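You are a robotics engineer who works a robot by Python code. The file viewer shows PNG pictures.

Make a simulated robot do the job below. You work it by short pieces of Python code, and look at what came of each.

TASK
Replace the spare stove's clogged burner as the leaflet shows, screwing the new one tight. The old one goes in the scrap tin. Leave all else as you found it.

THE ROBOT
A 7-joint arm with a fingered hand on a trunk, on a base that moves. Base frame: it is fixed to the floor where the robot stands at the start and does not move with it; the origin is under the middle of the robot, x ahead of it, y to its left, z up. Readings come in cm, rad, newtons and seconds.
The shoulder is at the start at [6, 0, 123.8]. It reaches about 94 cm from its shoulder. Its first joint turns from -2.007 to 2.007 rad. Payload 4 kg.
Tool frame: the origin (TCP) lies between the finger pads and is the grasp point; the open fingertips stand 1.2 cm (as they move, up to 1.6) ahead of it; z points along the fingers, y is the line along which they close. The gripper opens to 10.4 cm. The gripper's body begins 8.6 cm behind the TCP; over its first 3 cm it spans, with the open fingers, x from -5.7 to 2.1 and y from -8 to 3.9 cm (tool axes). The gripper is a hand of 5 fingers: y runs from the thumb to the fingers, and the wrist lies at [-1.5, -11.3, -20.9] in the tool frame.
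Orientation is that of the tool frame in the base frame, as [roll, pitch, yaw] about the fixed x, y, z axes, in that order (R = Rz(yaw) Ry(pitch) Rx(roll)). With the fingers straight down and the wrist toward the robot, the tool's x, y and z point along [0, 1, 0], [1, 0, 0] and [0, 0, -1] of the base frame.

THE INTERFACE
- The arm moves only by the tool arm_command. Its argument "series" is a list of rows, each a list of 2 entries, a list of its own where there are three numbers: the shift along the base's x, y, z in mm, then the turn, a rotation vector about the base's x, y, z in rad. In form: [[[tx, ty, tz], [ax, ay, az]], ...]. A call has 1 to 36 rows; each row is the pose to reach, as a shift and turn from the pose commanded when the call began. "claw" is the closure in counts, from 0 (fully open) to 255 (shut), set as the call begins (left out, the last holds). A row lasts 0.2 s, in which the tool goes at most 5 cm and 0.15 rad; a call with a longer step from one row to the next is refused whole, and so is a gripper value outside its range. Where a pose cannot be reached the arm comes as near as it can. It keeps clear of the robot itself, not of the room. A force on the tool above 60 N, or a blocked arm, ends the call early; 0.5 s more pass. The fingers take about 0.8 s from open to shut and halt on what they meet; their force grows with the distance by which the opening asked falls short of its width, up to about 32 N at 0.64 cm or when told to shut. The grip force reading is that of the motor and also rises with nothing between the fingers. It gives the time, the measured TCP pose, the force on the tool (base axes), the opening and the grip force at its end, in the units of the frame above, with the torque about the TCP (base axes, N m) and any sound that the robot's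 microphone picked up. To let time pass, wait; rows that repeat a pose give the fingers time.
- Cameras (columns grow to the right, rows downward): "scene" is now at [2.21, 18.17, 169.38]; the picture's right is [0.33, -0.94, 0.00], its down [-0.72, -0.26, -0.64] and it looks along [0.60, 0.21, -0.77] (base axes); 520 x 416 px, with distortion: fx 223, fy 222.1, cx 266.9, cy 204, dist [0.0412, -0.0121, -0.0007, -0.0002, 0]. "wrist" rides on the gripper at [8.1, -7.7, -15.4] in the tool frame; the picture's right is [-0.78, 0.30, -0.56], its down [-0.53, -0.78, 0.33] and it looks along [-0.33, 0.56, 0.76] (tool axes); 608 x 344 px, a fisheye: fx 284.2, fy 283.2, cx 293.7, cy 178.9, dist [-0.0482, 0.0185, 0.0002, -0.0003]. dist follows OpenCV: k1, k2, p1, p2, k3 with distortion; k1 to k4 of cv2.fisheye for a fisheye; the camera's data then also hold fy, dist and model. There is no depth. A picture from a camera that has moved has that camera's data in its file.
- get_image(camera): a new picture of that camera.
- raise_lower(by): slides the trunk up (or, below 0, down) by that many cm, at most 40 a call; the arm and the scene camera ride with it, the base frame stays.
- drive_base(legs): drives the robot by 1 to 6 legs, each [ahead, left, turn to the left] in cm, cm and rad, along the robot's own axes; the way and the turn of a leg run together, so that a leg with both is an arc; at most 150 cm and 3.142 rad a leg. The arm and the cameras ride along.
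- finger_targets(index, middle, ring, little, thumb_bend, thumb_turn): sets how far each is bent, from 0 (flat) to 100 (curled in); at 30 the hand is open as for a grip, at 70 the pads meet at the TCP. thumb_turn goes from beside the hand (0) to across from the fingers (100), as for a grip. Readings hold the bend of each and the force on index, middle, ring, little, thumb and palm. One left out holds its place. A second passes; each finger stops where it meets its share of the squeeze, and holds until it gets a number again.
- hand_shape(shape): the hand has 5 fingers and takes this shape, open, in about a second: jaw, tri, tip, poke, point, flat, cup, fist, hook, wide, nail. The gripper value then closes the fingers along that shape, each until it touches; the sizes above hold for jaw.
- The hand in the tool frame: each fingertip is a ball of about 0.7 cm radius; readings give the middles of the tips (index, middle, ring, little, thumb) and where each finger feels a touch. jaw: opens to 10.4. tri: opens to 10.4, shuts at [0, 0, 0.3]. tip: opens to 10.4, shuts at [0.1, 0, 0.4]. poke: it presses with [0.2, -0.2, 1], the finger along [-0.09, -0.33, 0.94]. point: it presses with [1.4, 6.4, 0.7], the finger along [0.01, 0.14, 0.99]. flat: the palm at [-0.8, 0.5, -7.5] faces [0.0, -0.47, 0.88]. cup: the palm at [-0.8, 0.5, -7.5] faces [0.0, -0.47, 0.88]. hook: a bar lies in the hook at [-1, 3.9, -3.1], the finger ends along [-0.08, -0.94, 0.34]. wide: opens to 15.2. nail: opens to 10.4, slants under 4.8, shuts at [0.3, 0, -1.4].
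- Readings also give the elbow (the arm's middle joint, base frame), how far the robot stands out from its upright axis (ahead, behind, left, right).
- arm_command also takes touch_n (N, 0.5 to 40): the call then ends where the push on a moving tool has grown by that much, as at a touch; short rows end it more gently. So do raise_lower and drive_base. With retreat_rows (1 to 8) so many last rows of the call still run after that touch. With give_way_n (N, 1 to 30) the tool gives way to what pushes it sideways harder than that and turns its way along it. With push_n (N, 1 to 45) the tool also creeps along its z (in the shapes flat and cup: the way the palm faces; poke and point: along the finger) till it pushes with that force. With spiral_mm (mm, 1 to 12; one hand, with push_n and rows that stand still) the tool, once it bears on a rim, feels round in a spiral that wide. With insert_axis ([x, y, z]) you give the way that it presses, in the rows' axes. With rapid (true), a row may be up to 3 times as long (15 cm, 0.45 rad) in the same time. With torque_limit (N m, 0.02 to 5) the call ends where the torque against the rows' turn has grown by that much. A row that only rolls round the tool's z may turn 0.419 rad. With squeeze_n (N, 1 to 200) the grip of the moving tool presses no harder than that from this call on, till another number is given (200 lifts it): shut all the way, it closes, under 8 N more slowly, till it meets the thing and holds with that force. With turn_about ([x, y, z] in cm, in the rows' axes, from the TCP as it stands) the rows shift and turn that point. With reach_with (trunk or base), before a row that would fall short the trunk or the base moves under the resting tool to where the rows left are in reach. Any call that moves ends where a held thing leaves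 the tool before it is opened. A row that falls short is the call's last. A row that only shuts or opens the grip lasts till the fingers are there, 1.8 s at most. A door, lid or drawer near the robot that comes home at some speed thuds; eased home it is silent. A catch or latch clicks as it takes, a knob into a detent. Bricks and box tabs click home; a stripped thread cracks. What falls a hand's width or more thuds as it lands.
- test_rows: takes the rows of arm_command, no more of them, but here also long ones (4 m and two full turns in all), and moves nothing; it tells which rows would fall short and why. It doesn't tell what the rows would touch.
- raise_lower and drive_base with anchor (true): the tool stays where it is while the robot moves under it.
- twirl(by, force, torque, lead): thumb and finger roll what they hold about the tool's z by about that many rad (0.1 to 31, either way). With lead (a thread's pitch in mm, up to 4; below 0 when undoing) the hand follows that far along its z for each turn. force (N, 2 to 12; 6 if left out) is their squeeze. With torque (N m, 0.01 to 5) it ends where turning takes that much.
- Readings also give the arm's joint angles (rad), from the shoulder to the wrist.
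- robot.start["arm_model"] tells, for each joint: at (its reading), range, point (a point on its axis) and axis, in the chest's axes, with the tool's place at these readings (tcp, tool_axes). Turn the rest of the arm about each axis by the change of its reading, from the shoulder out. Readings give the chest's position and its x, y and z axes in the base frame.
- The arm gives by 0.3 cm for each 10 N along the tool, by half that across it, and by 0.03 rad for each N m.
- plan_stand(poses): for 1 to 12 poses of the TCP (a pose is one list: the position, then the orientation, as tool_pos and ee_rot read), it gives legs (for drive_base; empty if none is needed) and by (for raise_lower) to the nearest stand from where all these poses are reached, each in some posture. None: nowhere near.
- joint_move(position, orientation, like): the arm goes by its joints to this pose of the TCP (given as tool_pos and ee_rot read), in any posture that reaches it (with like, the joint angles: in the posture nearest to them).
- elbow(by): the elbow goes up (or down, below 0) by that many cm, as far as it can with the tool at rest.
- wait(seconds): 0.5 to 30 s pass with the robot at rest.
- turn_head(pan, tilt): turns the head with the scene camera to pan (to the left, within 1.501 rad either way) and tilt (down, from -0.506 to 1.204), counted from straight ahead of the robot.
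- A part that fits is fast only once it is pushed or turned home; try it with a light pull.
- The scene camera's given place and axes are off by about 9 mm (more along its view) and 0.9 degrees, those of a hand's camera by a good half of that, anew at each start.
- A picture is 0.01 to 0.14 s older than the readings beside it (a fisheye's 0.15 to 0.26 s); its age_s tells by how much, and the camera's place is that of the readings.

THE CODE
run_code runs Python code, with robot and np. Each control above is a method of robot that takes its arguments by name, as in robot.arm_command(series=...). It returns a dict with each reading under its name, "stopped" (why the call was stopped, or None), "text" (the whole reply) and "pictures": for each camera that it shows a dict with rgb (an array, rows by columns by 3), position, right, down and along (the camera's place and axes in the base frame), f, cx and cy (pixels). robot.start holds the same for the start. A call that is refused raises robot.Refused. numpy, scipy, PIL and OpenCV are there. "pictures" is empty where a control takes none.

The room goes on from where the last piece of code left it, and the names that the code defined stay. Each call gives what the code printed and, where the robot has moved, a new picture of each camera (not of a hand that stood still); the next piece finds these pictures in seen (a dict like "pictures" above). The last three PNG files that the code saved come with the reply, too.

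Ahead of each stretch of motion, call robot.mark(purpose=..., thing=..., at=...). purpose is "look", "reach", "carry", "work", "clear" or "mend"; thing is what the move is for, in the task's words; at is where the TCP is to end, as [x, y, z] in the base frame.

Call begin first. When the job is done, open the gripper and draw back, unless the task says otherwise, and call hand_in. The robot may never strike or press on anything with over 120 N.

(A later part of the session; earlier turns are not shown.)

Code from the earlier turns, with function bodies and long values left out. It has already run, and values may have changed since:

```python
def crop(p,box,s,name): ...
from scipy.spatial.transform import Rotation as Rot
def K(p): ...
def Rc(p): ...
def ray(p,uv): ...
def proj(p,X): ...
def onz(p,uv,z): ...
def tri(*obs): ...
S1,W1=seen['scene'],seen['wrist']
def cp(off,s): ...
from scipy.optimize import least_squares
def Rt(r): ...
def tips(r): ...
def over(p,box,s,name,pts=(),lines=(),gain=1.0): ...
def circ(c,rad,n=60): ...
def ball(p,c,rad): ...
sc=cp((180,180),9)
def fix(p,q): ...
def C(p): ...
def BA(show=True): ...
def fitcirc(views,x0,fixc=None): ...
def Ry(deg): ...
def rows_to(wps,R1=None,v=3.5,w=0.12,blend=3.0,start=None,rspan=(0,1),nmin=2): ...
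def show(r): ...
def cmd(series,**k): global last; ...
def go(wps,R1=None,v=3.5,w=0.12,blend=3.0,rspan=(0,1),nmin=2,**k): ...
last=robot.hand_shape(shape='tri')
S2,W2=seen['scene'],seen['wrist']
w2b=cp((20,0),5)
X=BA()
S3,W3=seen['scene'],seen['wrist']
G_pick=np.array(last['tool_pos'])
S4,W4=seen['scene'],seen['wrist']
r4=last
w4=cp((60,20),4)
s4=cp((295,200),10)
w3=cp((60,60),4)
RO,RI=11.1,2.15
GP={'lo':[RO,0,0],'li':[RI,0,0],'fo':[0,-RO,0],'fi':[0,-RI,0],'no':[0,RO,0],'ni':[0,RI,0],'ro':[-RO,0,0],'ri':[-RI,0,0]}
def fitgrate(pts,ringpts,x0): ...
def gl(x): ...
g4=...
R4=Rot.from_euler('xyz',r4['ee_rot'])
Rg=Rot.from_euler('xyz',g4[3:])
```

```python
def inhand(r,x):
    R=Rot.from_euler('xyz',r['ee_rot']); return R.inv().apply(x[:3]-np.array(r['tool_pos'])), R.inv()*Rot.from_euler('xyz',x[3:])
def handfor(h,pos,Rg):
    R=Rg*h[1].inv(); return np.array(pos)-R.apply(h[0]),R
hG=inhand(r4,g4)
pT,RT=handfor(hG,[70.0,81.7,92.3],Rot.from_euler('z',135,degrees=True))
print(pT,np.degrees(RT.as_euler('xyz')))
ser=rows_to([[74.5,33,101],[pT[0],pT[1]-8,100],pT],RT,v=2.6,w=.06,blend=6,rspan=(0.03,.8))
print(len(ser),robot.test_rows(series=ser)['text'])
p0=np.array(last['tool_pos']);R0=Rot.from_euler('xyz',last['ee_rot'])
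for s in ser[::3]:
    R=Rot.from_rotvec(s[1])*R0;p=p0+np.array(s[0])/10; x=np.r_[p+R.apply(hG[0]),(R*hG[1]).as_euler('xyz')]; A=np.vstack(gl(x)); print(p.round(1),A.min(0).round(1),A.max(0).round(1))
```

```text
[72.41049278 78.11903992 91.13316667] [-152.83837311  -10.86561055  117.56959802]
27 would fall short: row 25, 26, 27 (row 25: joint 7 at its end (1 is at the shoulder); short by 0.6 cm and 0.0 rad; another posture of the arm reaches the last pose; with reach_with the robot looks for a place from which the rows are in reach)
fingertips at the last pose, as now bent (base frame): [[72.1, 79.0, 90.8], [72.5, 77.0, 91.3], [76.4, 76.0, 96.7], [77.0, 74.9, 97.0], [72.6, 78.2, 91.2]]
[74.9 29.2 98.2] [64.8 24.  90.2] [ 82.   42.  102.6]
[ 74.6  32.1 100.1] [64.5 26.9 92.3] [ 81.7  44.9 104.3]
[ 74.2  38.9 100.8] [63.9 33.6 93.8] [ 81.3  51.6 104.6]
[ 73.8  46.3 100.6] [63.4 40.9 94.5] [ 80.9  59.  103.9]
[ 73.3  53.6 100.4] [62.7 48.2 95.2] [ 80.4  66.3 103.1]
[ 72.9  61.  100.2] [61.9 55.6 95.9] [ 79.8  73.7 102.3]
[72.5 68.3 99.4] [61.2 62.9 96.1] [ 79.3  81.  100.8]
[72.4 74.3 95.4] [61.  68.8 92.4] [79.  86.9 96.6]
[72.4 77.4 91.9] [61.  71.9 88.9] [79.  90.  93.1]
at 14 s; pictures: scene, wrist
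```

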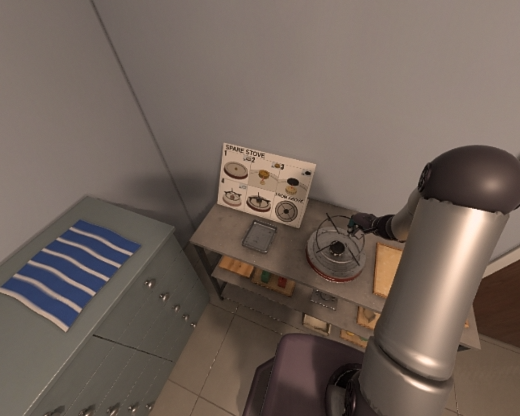

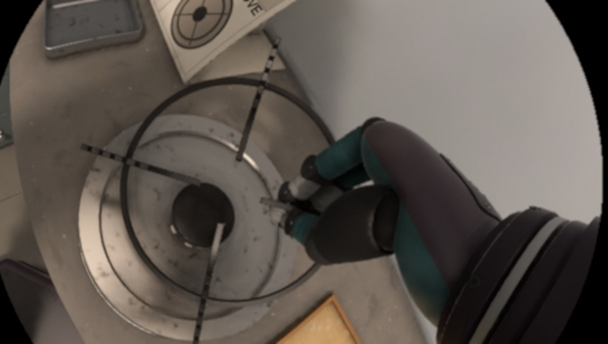

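```python
for yw in (100,110,120,145,155,165,180):
    pT,RT=handfor(hG,[70.0,81.7,92.3],Rot.from_euler('z',yw,degrees=True))
    ser=rows_to([[74.5,33,101],[pT[0],pT[1]-8,100],pT,pT-[0,0,4]],RT,v=2.8,w=.06,blend=6,rspan=(0.03,.8))
    print(yw,len(ser),robot.test_rows(series=ser)['text'].split('\n')[0])
AM=robot.start['arm_model']
def FK(q):
    R=np.eye(3);t=np.zeros(3);pts=[]
    for i in range(7):
        a=np.array(AM['axis'][i]);a=a/np.linalg.norm(a);c=np.array(AM['point'][i]); pts.append(R@c+t)
        Ri=Rot.from_rotvec(a*(q[i]-AM['at'][i])).as_matrix(); t=t+R@(c-Ri@c); R=R@Ri
    return R@np.array(AM['tcp'])+t+np.array(last['chest position']),R@np.array(AM['tool_axes']).T,np.array(pts)+np.array(last['chest position'])
def track(ser,q=None):
    q=np.array(q if q is not None else last['joint angles']);p0=np.array(last['tool_pos']);R0=Rot.from_euler('xyz',last['ee_rot']);out=[]
    for s in ser:
        R=Rot.from_rotvec(s[1])*R0;p=p0+np.array(s[0])/10;q0=q.copy()
        def f(q):
            a,b,_=FK(q);return np.r_[(a-p),30*(Rot.from_matrix(b)*R.inv()).as_rotvec(),.3*(q-q0)]
        q=least_squares(f,q).x;out.append(q)
    return np.array(out)
for yw in (120,135,160):
    pT,RT=handfor(hG,[70.0,81.7,92.3],Rot.from_euler('z',yw,degrees=True))
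    ser=rows_to([[74.5,33,101],[pT[0],pT[1]-8,100],pT,pT-[0,0,4]],RT,v=2.8,w=.06,blend=6,rspan=(0.03,.8))
    print(yw);print(track(ser)[::4].round(2))
```

```text
100 27 would fall short: row 17, 18, 19, 20, 21, 22, 23, 24, 25, 26, 27 (row 17: joint 7 at its end (1 is at the shoulder); short by 0.8 cm and 0.017 rad; another posture of the arm reaches the last pose; with reach_with the robot looks for a place from which the rows are in reach)
110 27 would fall short: row 19, 20, 21, 22, 23, 24, 25, 26, 27 (row 19: joint 7 at its end (1 is at the shoulder); short by 2.5 cm and 0.052 rad; another posture of the arm reaches the last pose; with reach_with the robot looks for a place from which the rows are in reach)
120 27 would fall short: row 20, 21, 22, 23, 24, 25, 26, 27 (row 20: joint 7 at its end (1 is at the shoulder); short by 1.4 cm and 0.017 rad; another posture of the arm reaches the last pose; with reach_with the robot looks for a place from which the rows are in reach)
145 27 every row is in reach
155 27 would fall short: row 24, 25, 26, 27 (row 24: joint 4, 5, 7 at its end (1 is at the shoulder); short by 1.6 cm and 0.0 rad; the last pose is in reach with the trunk moved by -10.0 cm; with reach_with the robot looks for a place from which the rows are in reach)
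165 28 would fall short: row 23, 24, 25, 26, 27, 28 (row 23: joint 4 at its end (1 is at the shoulder); short by 2.0 cm and 0.0 rad; no clear posture reaches the last pose from here; it does with the base 7.1 cm ahead and 7.1 to the left; it does with the tool turned by [0.436, -0.279, -0.105] rad about the base axes; with reach_with the robot looks for a place from which the rows are in reach)
180 28 would fall short: row 21, 22, 23, 24, 25, 26, 27, 28 (row 21: joint 4 at its end (1 is at the shoulder); short by 1.0 cm and 0.017 rad; no clear posture reaches the last pose from here; it does with the base 7.1 cm ahead and 7.1 to the left and the trunk moved by -15.0; it does with the tool turned by [0.279, -0.436, 0.087] rad about the base axes; with reach_with the robot looks for a place from which the rows are in reach)
120
[[-0.01  0.76 -0.19  1.88 -1.49 -0.51  0.98]
 [-0.16  0.68 -0.2   1.89 -1.65 -0.42  1.29]
 [-0.52  0.73 -0.35  1.79 -1.93 -0.4   1.93]
 [-0.83  0.86 -0.55  1.6  -2.13 -0.56  2.51]
 [-0.99  1.03 -0.64  1.31 -2.23 -0.77  2.95]
 [-1.    1.28 -0.65  0.95 -2.24 -0.9   3.25]
 [-0.97  1.47 -0.64  0.73 -2.24 -0.89  3.35]]
135
[[-0.01  0.76 -0.19  1.88 -1.49 -0.51  0.98]
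 [-0.16  0.69 -0.21  1.88 -1.67 -0.44  1.29]
 [-0.51  0.74 -0.36  1.76 -1.97 -0.45  1.88]
 [-0.79  0.88 -0.51  1.54 -2.16 -0.61  2.38]
 [-0.92  1.06 -0.59  1.21 -2.26 -0.84  2.76]
 [-0.91  1.34 -0.59  0.78 -2.28 -1.    3.04]
 [-0.88  1.55 -0.6   0.5  -2.29 -1.    3.17]]
160
[[-0.01  0.76 -0.19  1.88 -1.49 -0.51  0.98]
 [-0.15  0.69 -0.22  1.87 -1.69 -0.46  1.26]
 [-0.48  0.75 -0.34  1.73 -2.   -0.5   1.76]
 [-0.72  0.89 -0.46  1.48 -2.2  -0.68  2.16]
 [-0.83  1.08 -0.51  1.11 -2.32 -0.93  2.45]
 [-0.8   1.43 -0.51  0.47 -2.36 -1.22  2.73]
 [-0.74  1.73 -0.53  0.   -2.38 -1.25  2.93]]
at 14 s; pictures: scene, wrist
```

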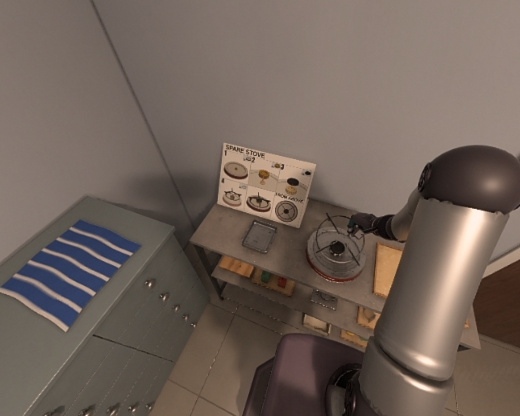

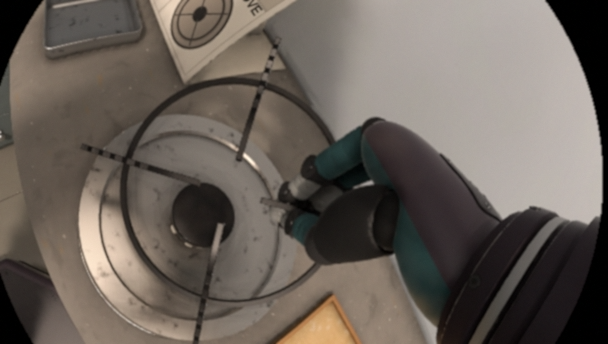

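```python
for yw,ro,pi_ in ((145,-8,0),(150,-8,0),(150,-8,3),(150,-10,4),(155,-10,4)):
    pT,RT=handfor(hG,[69.3,81.7,93.3],Rot.from_euler('xyz',[ro,pi_,yw],degrees=True))
    ser=rows_to([[74.5,33,101],[pT[0],pT[1]-8,100],pT,pT-[-.5,0,5]],RT,v=2.8,w=.06,blend=6,rspan=(0.03,.8))
    print(yw,ro,pi_,pT.round(1),np.degrees(RT.as_euler('xyz')).round(0),robot.test_rows(series=ser)['text'].split('\n')[0][:100],track(ser)[-1].round(2))
print(onz(C(S1),[(195,325),(165,375),(150,405)],0))
```

```text
145 -8 0 [72.4 78.7 92. ] [-161.  -13.  129.] every row is in reach [-0.87  1.52 -0.49  0.6  -2.24 -0.84  2.86]
150 -8 0 [72.6 79.  92. ] [-161.  -13.  134.] every row is in reach [-0.84  1.56 -0.48  0.5  -2.26 -0.9   2.81]
150 -8 3 [72.7 79.  92.3] [-162.  -10.  134.] every row is in reach [-0.87  1.54 -0.51  0.55 -2.27 -0.86  2.82]
150 -10 4 [72.7 79.  92.3] [-164.  -10.  135.] every row is in reach [-0.89  1.51 -0.5   0.63 -2.24 -0.79  2.76]
155 -10 4 [73.  79.3 92.3] [-164.  -10.  140.] every row is in reach [-0.86  1.54 -0.48  0.54 -2.27 -0.85  2.71]
[[ 39.60372293 101.17951248   0.        ]
 [ 10.95203971 104.1888898    0.        ]
 [ -2.72476753 104.10810926   0.        ]]
at 14 s; pictures: scene, wrist
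```

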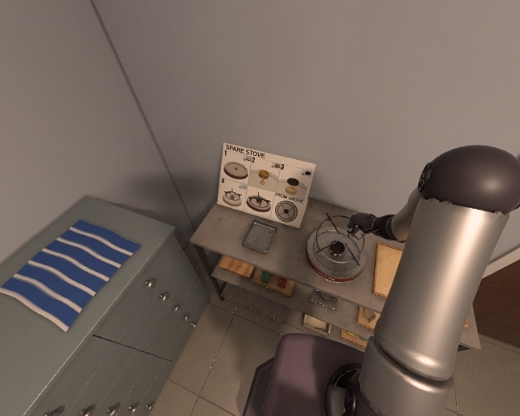

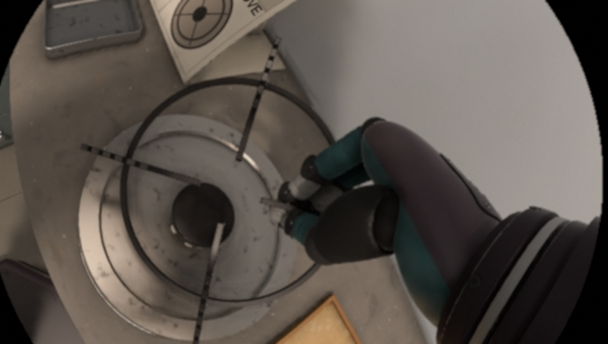

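```python
pT,RT=handfor(hG,[69.4,81.6,93.5],Rot.from_euler('xyz',[-8,2,147],degrees=True))
robot.mark(purpose='carry',thing='pan support of the spare stove',at=[pT[0],pT[1],87.8])
go([[74.5,33,101],[pT[0],pT[1]-8,99.5],pT],RT,v=2.6,w=.06,blend=6,rspan=(0.03,.8))
```

```text
{'stopped': None, 'time': 20.1, 'tool_pos': [72.54, 78.67, 92.72], 'ee_rot': [-2.819, -0.193, 2.298], 'contact_force': [-0.3, -0.4, -3.4], 'wrist_torque': [-0.13, -0.11, 0.0], 'gripper_width': 0.0, 'grasp_force': 31.8, 'finger forces': [2.0, 1.2, 3.5, 0.4, 2.3, 0.0]}
fingertips: [[0.95, 0.5, 0.42], [-1.02, -0.53, -0.2], [-2.53, -0.43, -6.59], [-3.69, -0.53, -7.11], [0.16, 0.38, -0.02]]
touch: [[1.03, 0.77, -0.93], [-0.52, 0.91, -1.51], [-3.04, 0.12, -4.08], [-4.61, 0.7, -3.95], [0.26, 0.0, -1.96]]
joint angles: [-0.918, 1.365, -0.506, 0.745, -2.264, -0.855, 2.808]
joints allow a turn about the tool's z of: [0.175, -0.698]
at 20 s; pictures: scene, wrist
```

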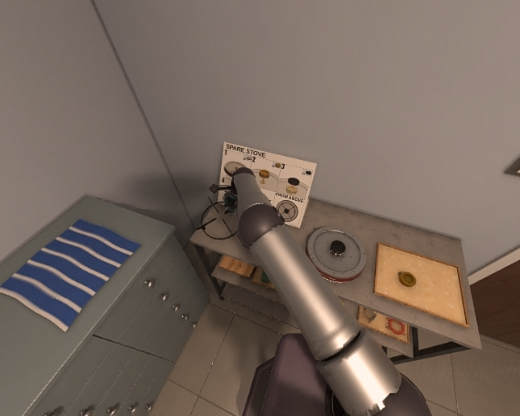

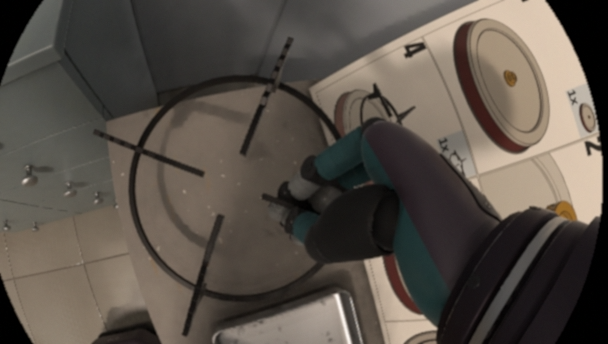

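```python
S5,W5=seen['scene'],seen['wrist']; r5=last
x0=np.r_[69.4,81.6,93.5,-.14,0,2.56]
g5=fitgrate([(W5,'lo',(94,130.5)),(W5,'li',(203.5,174.5)),(W5,'fo',(290.5,37.5)),(W5,'fi',(243,154.5)),(W5,'ni',(220,215)),(W5,'no',(185,335)),(W5,'ri',(263,196))],[(W5,[(131.5,190),(145,243),(240,298),(240,78),(180,98)])],x0)
A=gl(g5)[0]; print(A.min(0),A.max(0),A.mean(0))
print('table',onz(C(W5),[(107,120),(200,97),(310,84),(120,205),(150,320)],84.3).round(1))
print('tin',onz(C(W5),[(215,335),(280,308),(345,291)],86.6).round(1))
print('leaf',onz(C(W5),[(310,90),(368,265),(385,330)],84.3).round(1))
print('tin tri',tri((C(W2),w2b(112,207)),(C(S1),sc(780,662))),tri((C(W2),w2b(607,110)),(C(S1),sc(872,425))))
over(C(W5),(80,20,400,344),4,'a.png',lines=gl(g5)+[circ([*A.mean(0)[:2],84.3],9.3)],gain=1.4)
over(C(W5),(380,0,608,260),5,'b.png',gain=1.)
```

```text
pos [69.58 82.11 93.6 ] rpy [ -9.    6.5 142.1] res 3.0 1.27
[61.4630514  73.30328714 87.74010716] [79.24393473 91.36570137 91.22173789] [70.23944073 82.43135969 89.46453121]
table [[59.6 93.6 84.3]
 [69.9 93.  84.3]
 [82.2 91.9 84.3]
 [59.3 84.6 84.3]
 [58.3 73.1 84.3]]
tin [[64.3 70.7 86.6]
 [70.7 71.1 86.6]
 [77.2 70.  86.6]]
leaf [[81.9 91.1 84.3]
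 [81.6 70.6 84.3]
 [81.4 61.8 84.3]]
tin tri (array([63.12, 59.11, 86.32]), [0.4, 0.4]) (array([76.76, 58.79, 86.21]), [0.11, 0.11])
at 20 s; pictures: a.png, b.png
```

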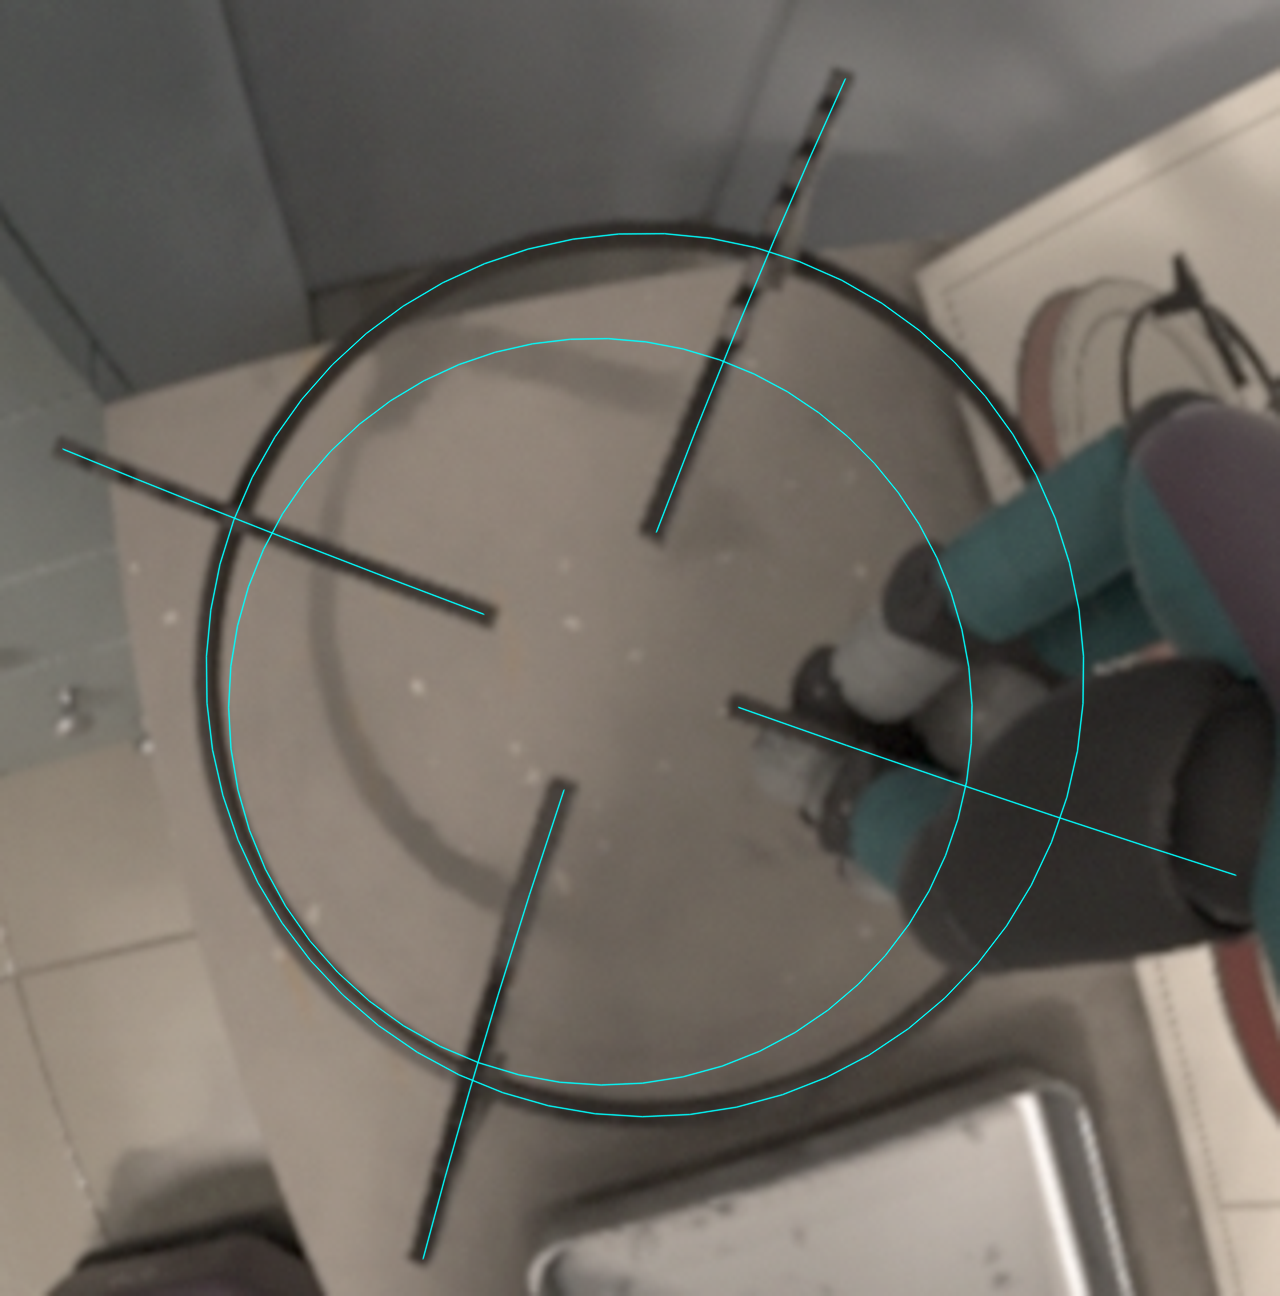

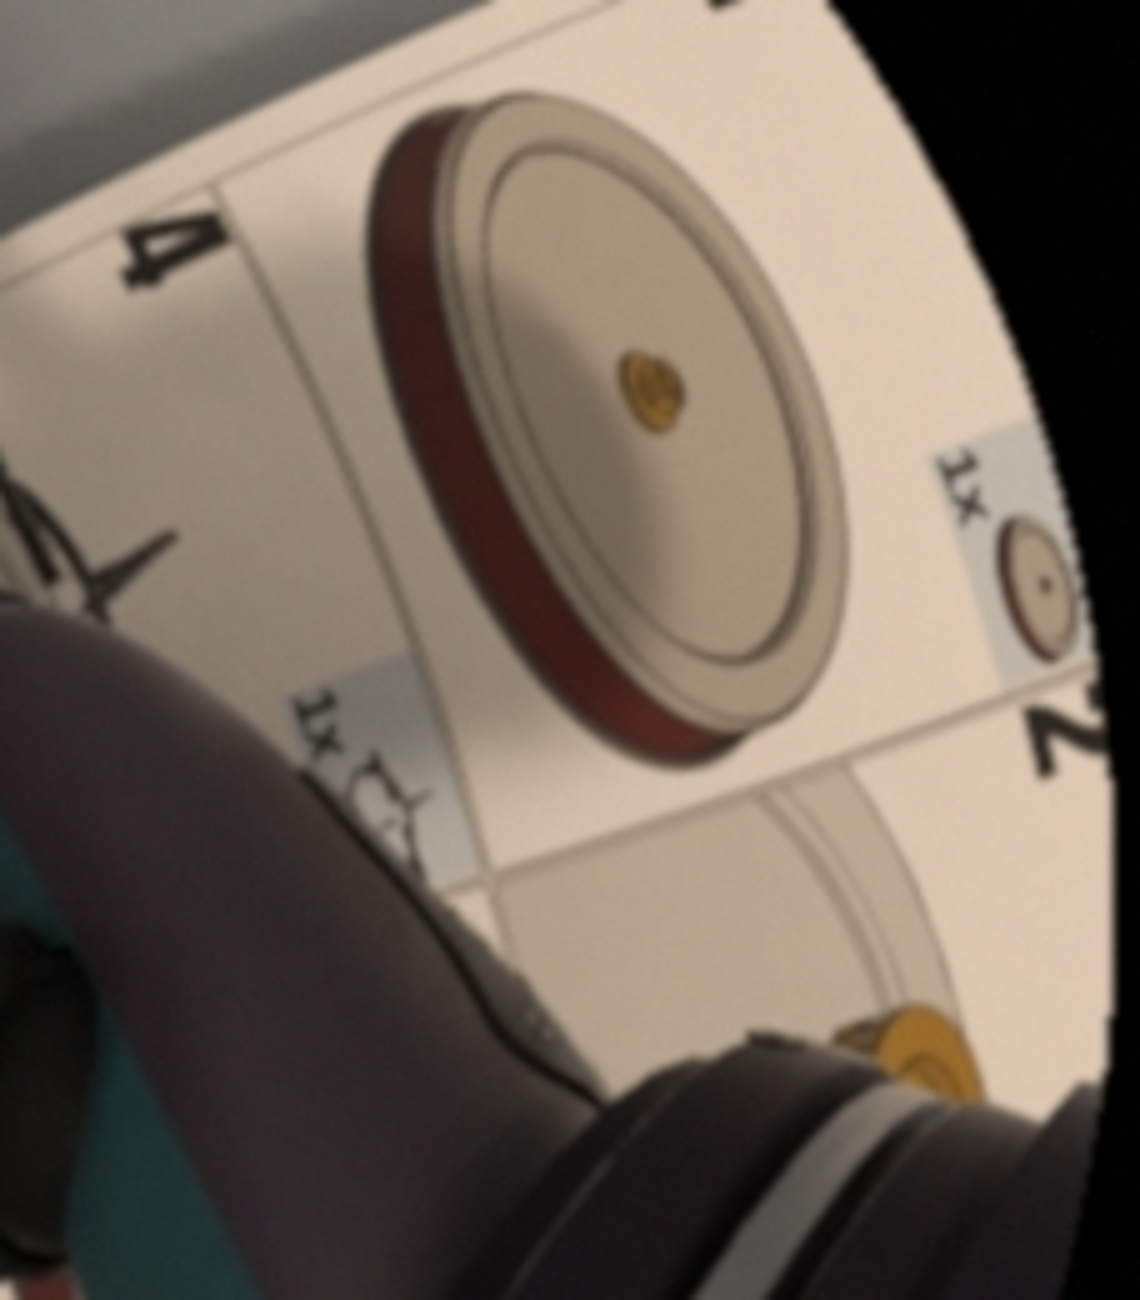

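```python
p=np.array(last['tool_pos'])
robot.mark(purpose='carry',thing='pan support of the spare stove',at=(p+[.5,-.1,-5.1]).tolist())
go([p+[0,-.25,-3.2],p+[.5,-.1,-5.1]],v=1.0,touch_n=6)
```

```text
{'stopped': None, 'time': 22.9, 'tool_pos': [73.11, 78.21, 87.36], 'ee_rot': [-2.818, -0.199, 2.294], 'contact_force': [0.7, -0.2, -1.0], 'wrist_torque': [-0.02, 0.06, 0.01], 'gripper_width': 0.0, 'grasp_force': 32.4, 'finger forces': [4.0, 3.0, 0.1, 0.0, 0.2, 0.0]}
fingertips: [[0.94, 0.37, 0.38], [-0.88, -0.49, -0.15], [-2.48, -0.38, -6.53], [-3.69, -0.53, -7.11], [0.16, 0.38, -0.02]]
touch: [[1.13, 0.74, -0.98], [-0.75, 0.91, -1.44], -, -, -]
joint angles: [-0.887, 1.484, -0.503, 0.658, -2.232, -0.822, 2.796]
joints allow a turn about the tool's z of: [0.175, -0.524]
at 23 s; pictures: scene, wrist
```

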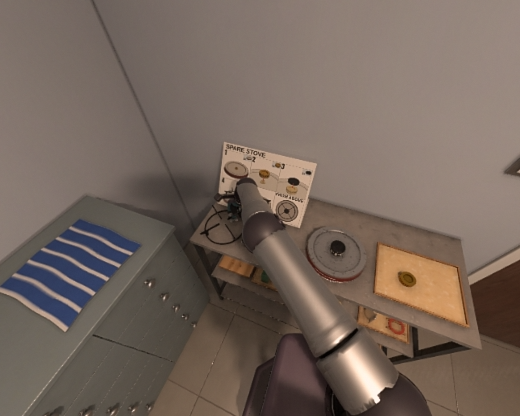

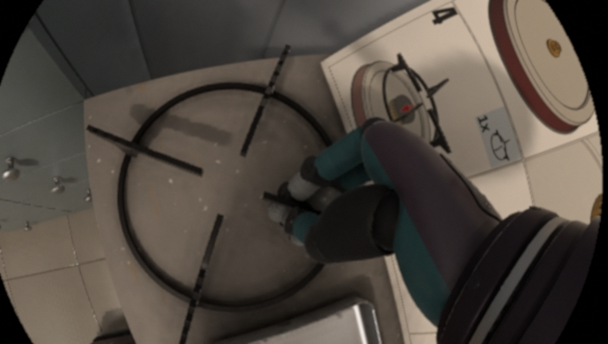

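```python
S6,W6=seen['scene'],seen['wrist']; r6=last
RI=2.25
GP={'lo':[RO,0,0],'li':[RI,0,0],'fo':[0,-RO,0],'fi':[0,-RI,0],'no':[0,RO,0],'ni':[0,RI,0],'ro':[-RO,0,0],'ri':[-RI,0,0]}
over(C(W6),(80,20,400,344),4,'a.png',gain=1.4)
g6=fitgrate([(W6,'lo',(87.5,126.5)),(W6,'li',(201.5,172.5)),(W6,'fo',(288.5,45)),(W6,'fi',(243,155)),(W6,'ni',(219,214)),(W6,'ri',(264,196))],[(W6,[(121.5,200),(135,255),(235,306),(225,86),(170,102)])],np.r_[70,82,89,0,0,2.5])
A=gl(g6)[0]; print(A.min(0),A.max(0),A.mean(0)); print(tips(r6))
```

```text
pos [70.13 81.65 88.39] rpy [ -1.9   1.3 142.2] res 3.9 1.97
[61.24087263 72.65088126 83.83933023] [79.32148957 90.73909889 84.55187979] [70.16354004 81.79248494 84.19233358]
[[72.61007106 79.12382141 87.07733149]
 [73.40734682 77.24324271 87.47817451]
 [76.83116872 76.5876978  93.05708161]
 [77.72595828 75.63784374 93.4036778 ]
 [73.26774002 78.58531727 87.29177223]]
at 23 s; pictures: a.png
```

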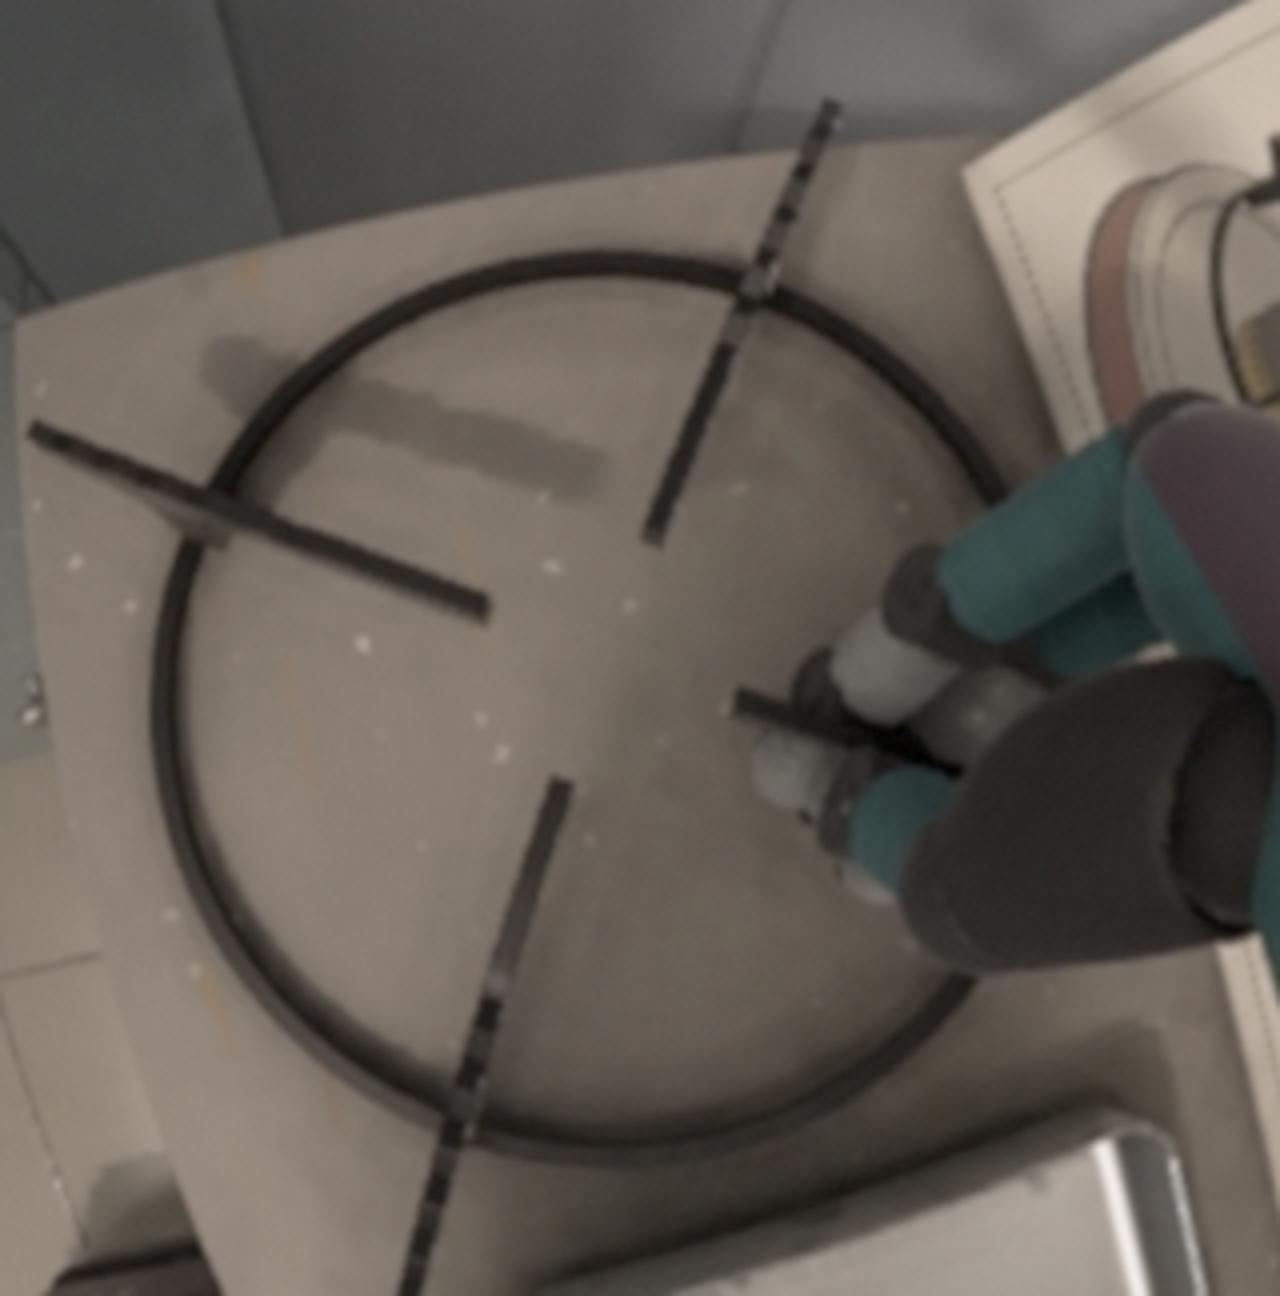

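```python
p=np.array(last['tool_pos'])
robot.mark(purpose='clear',thing='pan support of the spare stove',at=(p+[0,0,7]).tolist())
cmd([[[0,0,0],[0,0,0]]],claw=140)
go([p+[0,0,7]],v=2.5)
S7,W7=last['pictures']['scene'],last['pictures']['wrist']; r7=last
YC=115
capc=np.array([72.7,32.42])
robot.mark(purpose='reach',thing='burner cap',at=[*capc,90.4])
go([[72.5,66,98],[72.7,38,98],[*capc,95]],Ry(YC),v=3.8,blend=6,claw=55)
```

```text
{'stopped': None, 'time': 24.4, 'tool_pos': [73.07, 78.16, 87.33], 'ee_rot': [-2.821, -0.199, 2.297], 'contact_force': [1.2, -0.1, -0.5], 'wrist_torque': [0.03, 0.05, 0.01], 'gripper_width': 4.62, 'grasp_force': 0.0, 'finger forces': [0.0, 0.0, 0.0, 0.0, 0.0, 0.0]}
mean force: [0.09, -0.06, -1.0]
fingertips: [[0.89, 2.97, 0.49], [-0.91, 3.07, 0.46], [-2.45, -0.72, -5.58], [-3.6, -0.76, -6.16], [-0.03, -3.08, 0.3]]
joint angles: [-0.888, 1.482, -0.501, 0.661, -2.231, -0.819, 2.791]
joints allow a turn about the tool's z of: [0.175, -0.524]
{'stopped': None, 'time': 25.7, 'tool_pos': [72.97, 78.57, 94.23], 'ee_rot': [-2.821, -0.199, 2.297], 'contact_force': [-0.2, -0.3, -0.7], 'wrist_torque': [-0.02, 0.02, 0.01], 'gripper_width': 4.66, 'grasp_force': 0.1, 'finger forces': [0.0, 0.0, 0.0, 0.0, 0.0, 0.0]}
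fingertips: [[0.89, 2.97, 0.49], [-0.91, 3.07, 0.46], [-2.45, -0.72, -5.58], [-3.6, -0.76, -6.16], [-0.03, -3.08, 0.3]]
joint angles: [-0.913, 1.346, -0.513, 0.744, -2.267, -0.88, 2.812]
joints allow a turn about the tool's z of: [0.175, -0.698]
Traceback (most recent call last):
  File "code24", line 6, in <module>
    S7,W7=last['pictures']['scene'],last['pictures']['wrist']; r7=last
          ~~~~~~~~~~~~~~~~^^^^^^^^^
KeyError: 'scene'
at 26 s; pictures: scene, wrist
```

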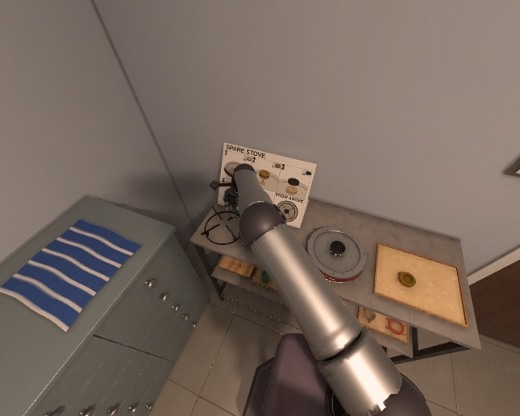

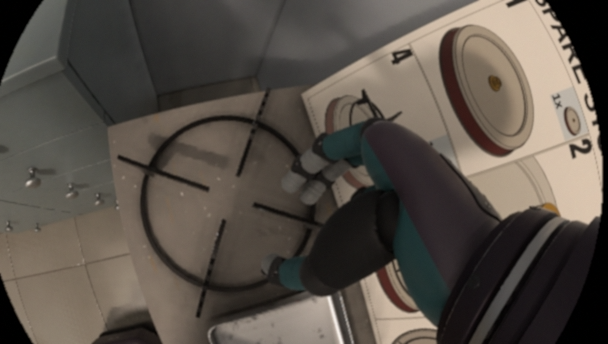

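```python
S7,W7=seen['scene'],seen['wrist']; r7=last
YC=115
capc=np.array([72.7,32.42])
robot.mark(purpose='reach',thing='burner cap',at=[*capc,90.4])
go([[72.5,66,98],[72.7,38,98],[*capc,94.5]],Ry(YC),v=3.8,blend=6,claw=55)
```

```text
{'stopped': None, 'time': 30.2, 'tool_pos': [72.59, 32.25, 94.6], 'ee_rot': [-3.133, 0.001, 2.007], 'contact_force': [-0.4, 0.4, -0.5], 'wrist_torque': [-0.02, 0.01, 0.02], 'gripper_width': 8.32, 'grasp_force': 0.2, 'finger forces': [0.0, 0.1, 0.0, 0.0, 0.0, 0.0]}
fingertips: [[0.89, 4.84, 0.37], [-0.88, 4.78, 0.39], [-2.45, -0.72, -5.58], [-3.6, -0.76, -6.16], [0.04, -4.92, 0.36]]
joint angles: [-0.099, 0.803, -0.162, 1.974, -1.007, -0.431, 0.658]
joints allow a turn about the tool's z of: [4.014, -5.585]
at 30 s; pictures: scene, wrist
```

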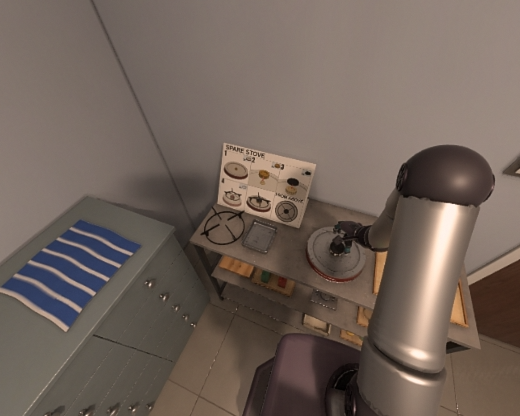

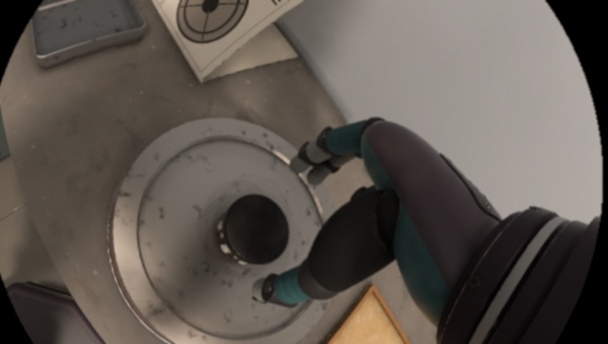

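```python
S8,W8=seen['scene'],seen['wrist']; r8=last
over(C(W8),(200,180,310,285),11,'a.png',lines=[circ([*capc,90.3],2.8)],gain=2.0)
over(C(W8),(95,105,345,344),5,'b.png',pts=[X[k] for k in ('r1','r2','r3','r4','r5','r6','d1','d2','d3')],gain=1.2)
over(C(W3),(175,140,285,245),11,'c.png',lines=[circ([*capc,90.3],2.8)],gain=2.0)
```

```text
at 30 s; pictures: a.png, b.png, c.png
```

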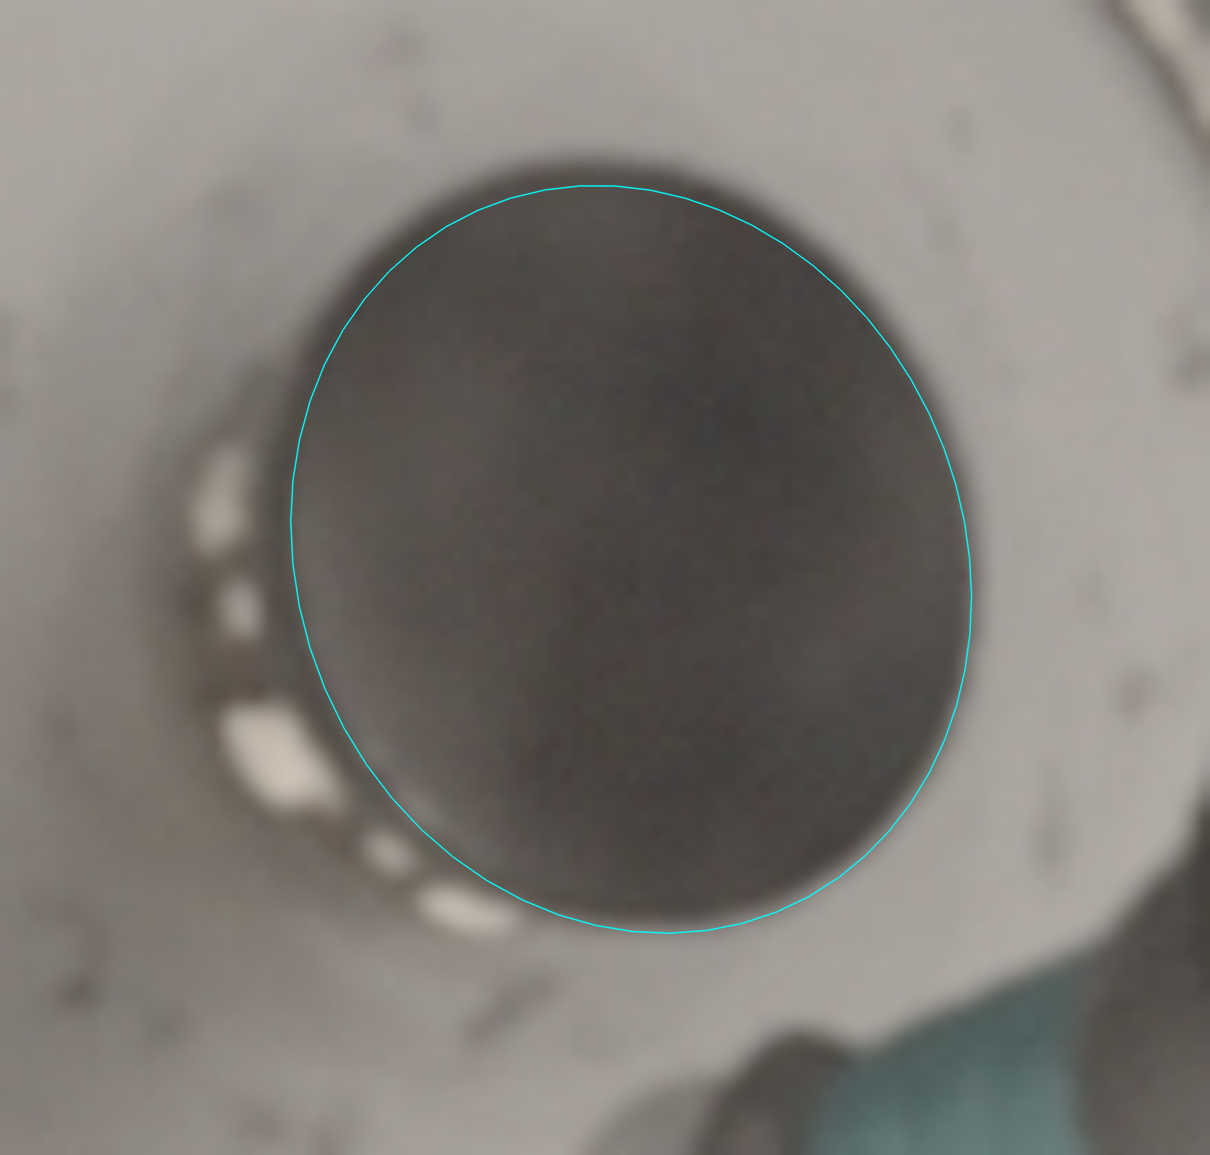

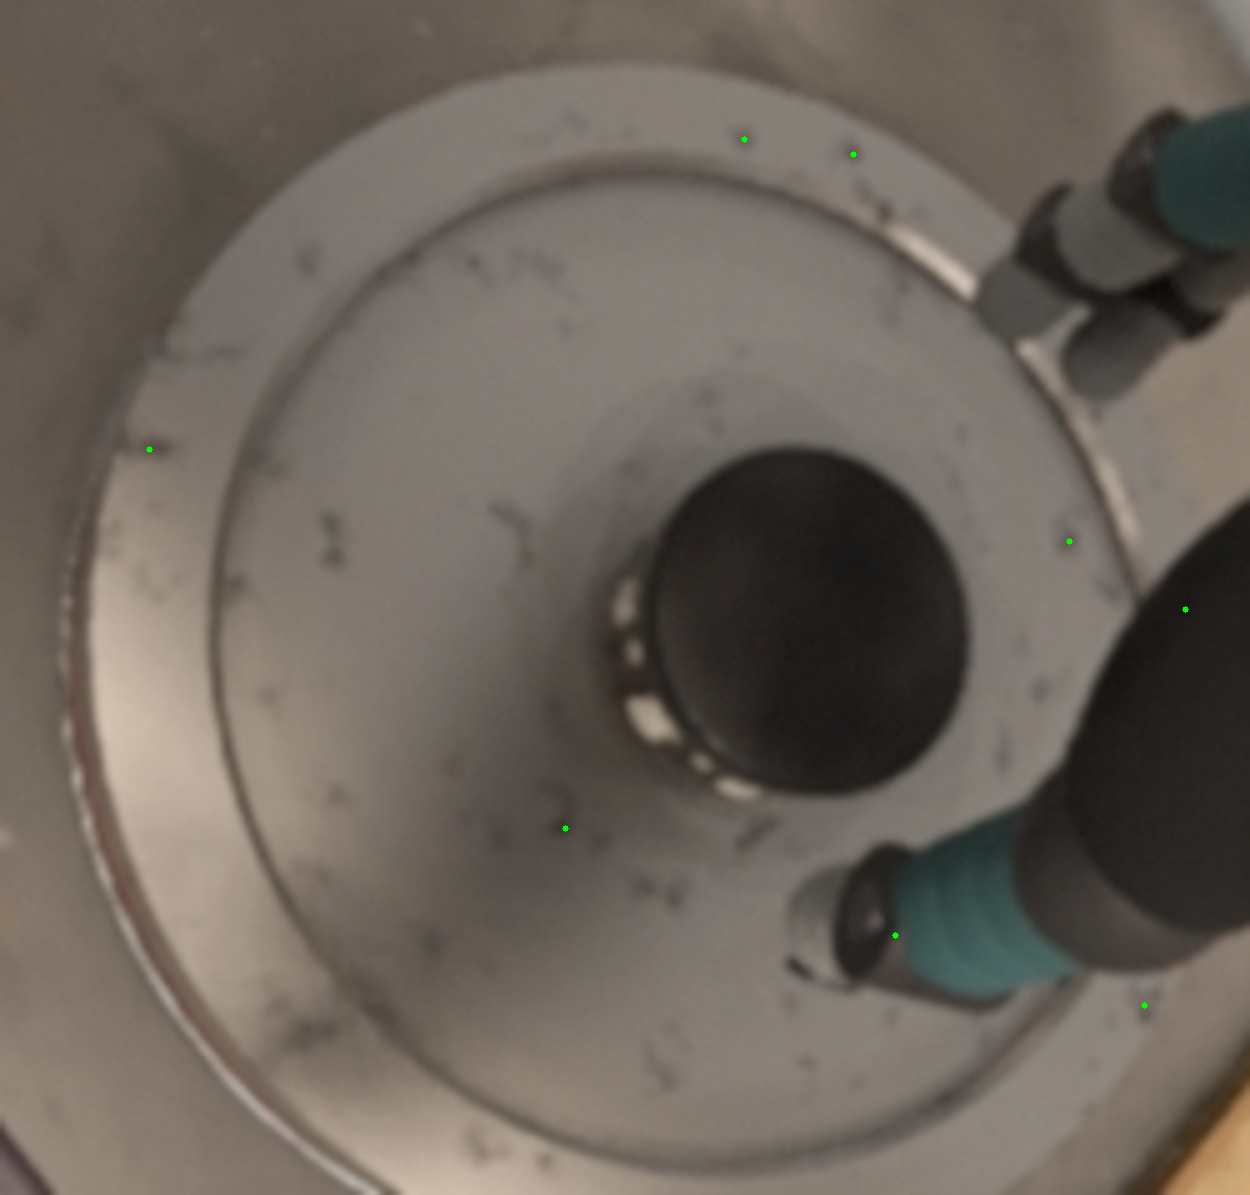

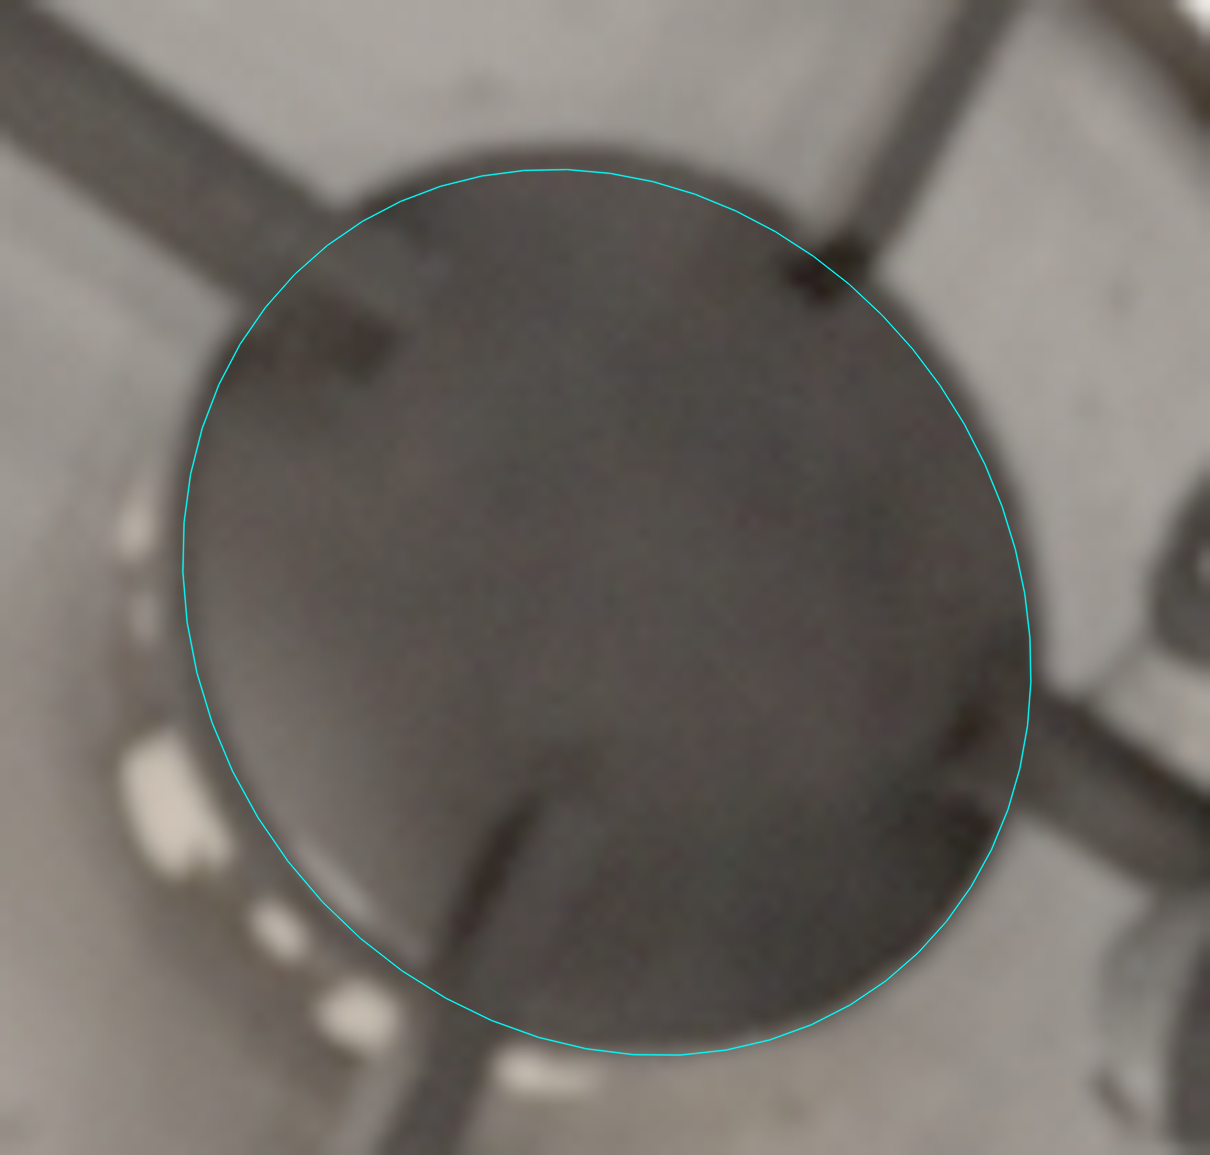

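```python
capc=np.array([72.8,32.5])
robot.mark(purpose='reach',thing='burner cap',at=[*capc,90.3])
go([[*capc,90.3]],Ry(YC),v=1.5)
cmd([[[0,0,0],[0,0,0]]],claw=255,squeeze_n=10)
```

```text
{'stopped': None, 'time': 31.5, 'tool_pos': [73.03, 32.64, 90.37], 'ee_rot': [3.135, 0.004, 2.009], 'contact_force': [-0.2, -0.4, -0.4], 'wrist_torque': [0.0, 0.03, -0.02], 'gripper_width': 8.32, 'grasp_force': 0.0, 'finger forces': [0.0, 0.0, 0.0, 0.0, 0.0, 0.0]}
fingertips: [[0.89, 4.84, 0.37], [-0.88, 4.78, 0.39], [-2.45, -0.72, -5.58], [-3.6, -0.76, -6.16], [0.04, -4.92, 0.36]]
joint angles: [-0.159, 0.942, -0.22, 1.93, -0.85, -0.529, 0.552]
joints allow a turn about the tool's z of: [3.84, -5.585]
{'stopped': None, 'time': 33.4, 'tool_pos': [73.04, 32.71, 90.39], 'ee_rot': [3.135, 0.004, 2.009], 'contact_force': [0.1, 0.5, -0.7], 'wrist_torque': [0.0, -0.01, 0.02], 'gripper_width': 5.2, 'grasp_force': 9.9, 'finger forces': [1.5, 1.6, 0.0, 0.0, 3.3, 0.0]}
mean force: [0.15, 0.04, 0.0]
fingertips: [[0.93, 2.96, 0.43], [-0.82, 3.03, 0.44], [-2.45, -0.72, -5.58], [-3.6, -0.76, -6.16], [0.03, -3.8, 0.29]]
touch: [[0.75, 2.55, 0.31], [-0.77, 2.38, 0.43], -, -, [0.01, -3.18, 0.31]]
joint angles: [-0.161, 0.944, -0.22, 1.93, -0.848, -0.529, 0.55]
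joints allow a turn about the tool's z of: [3.84, -5.585]
at 33 s; pictures: scene, wrist
```

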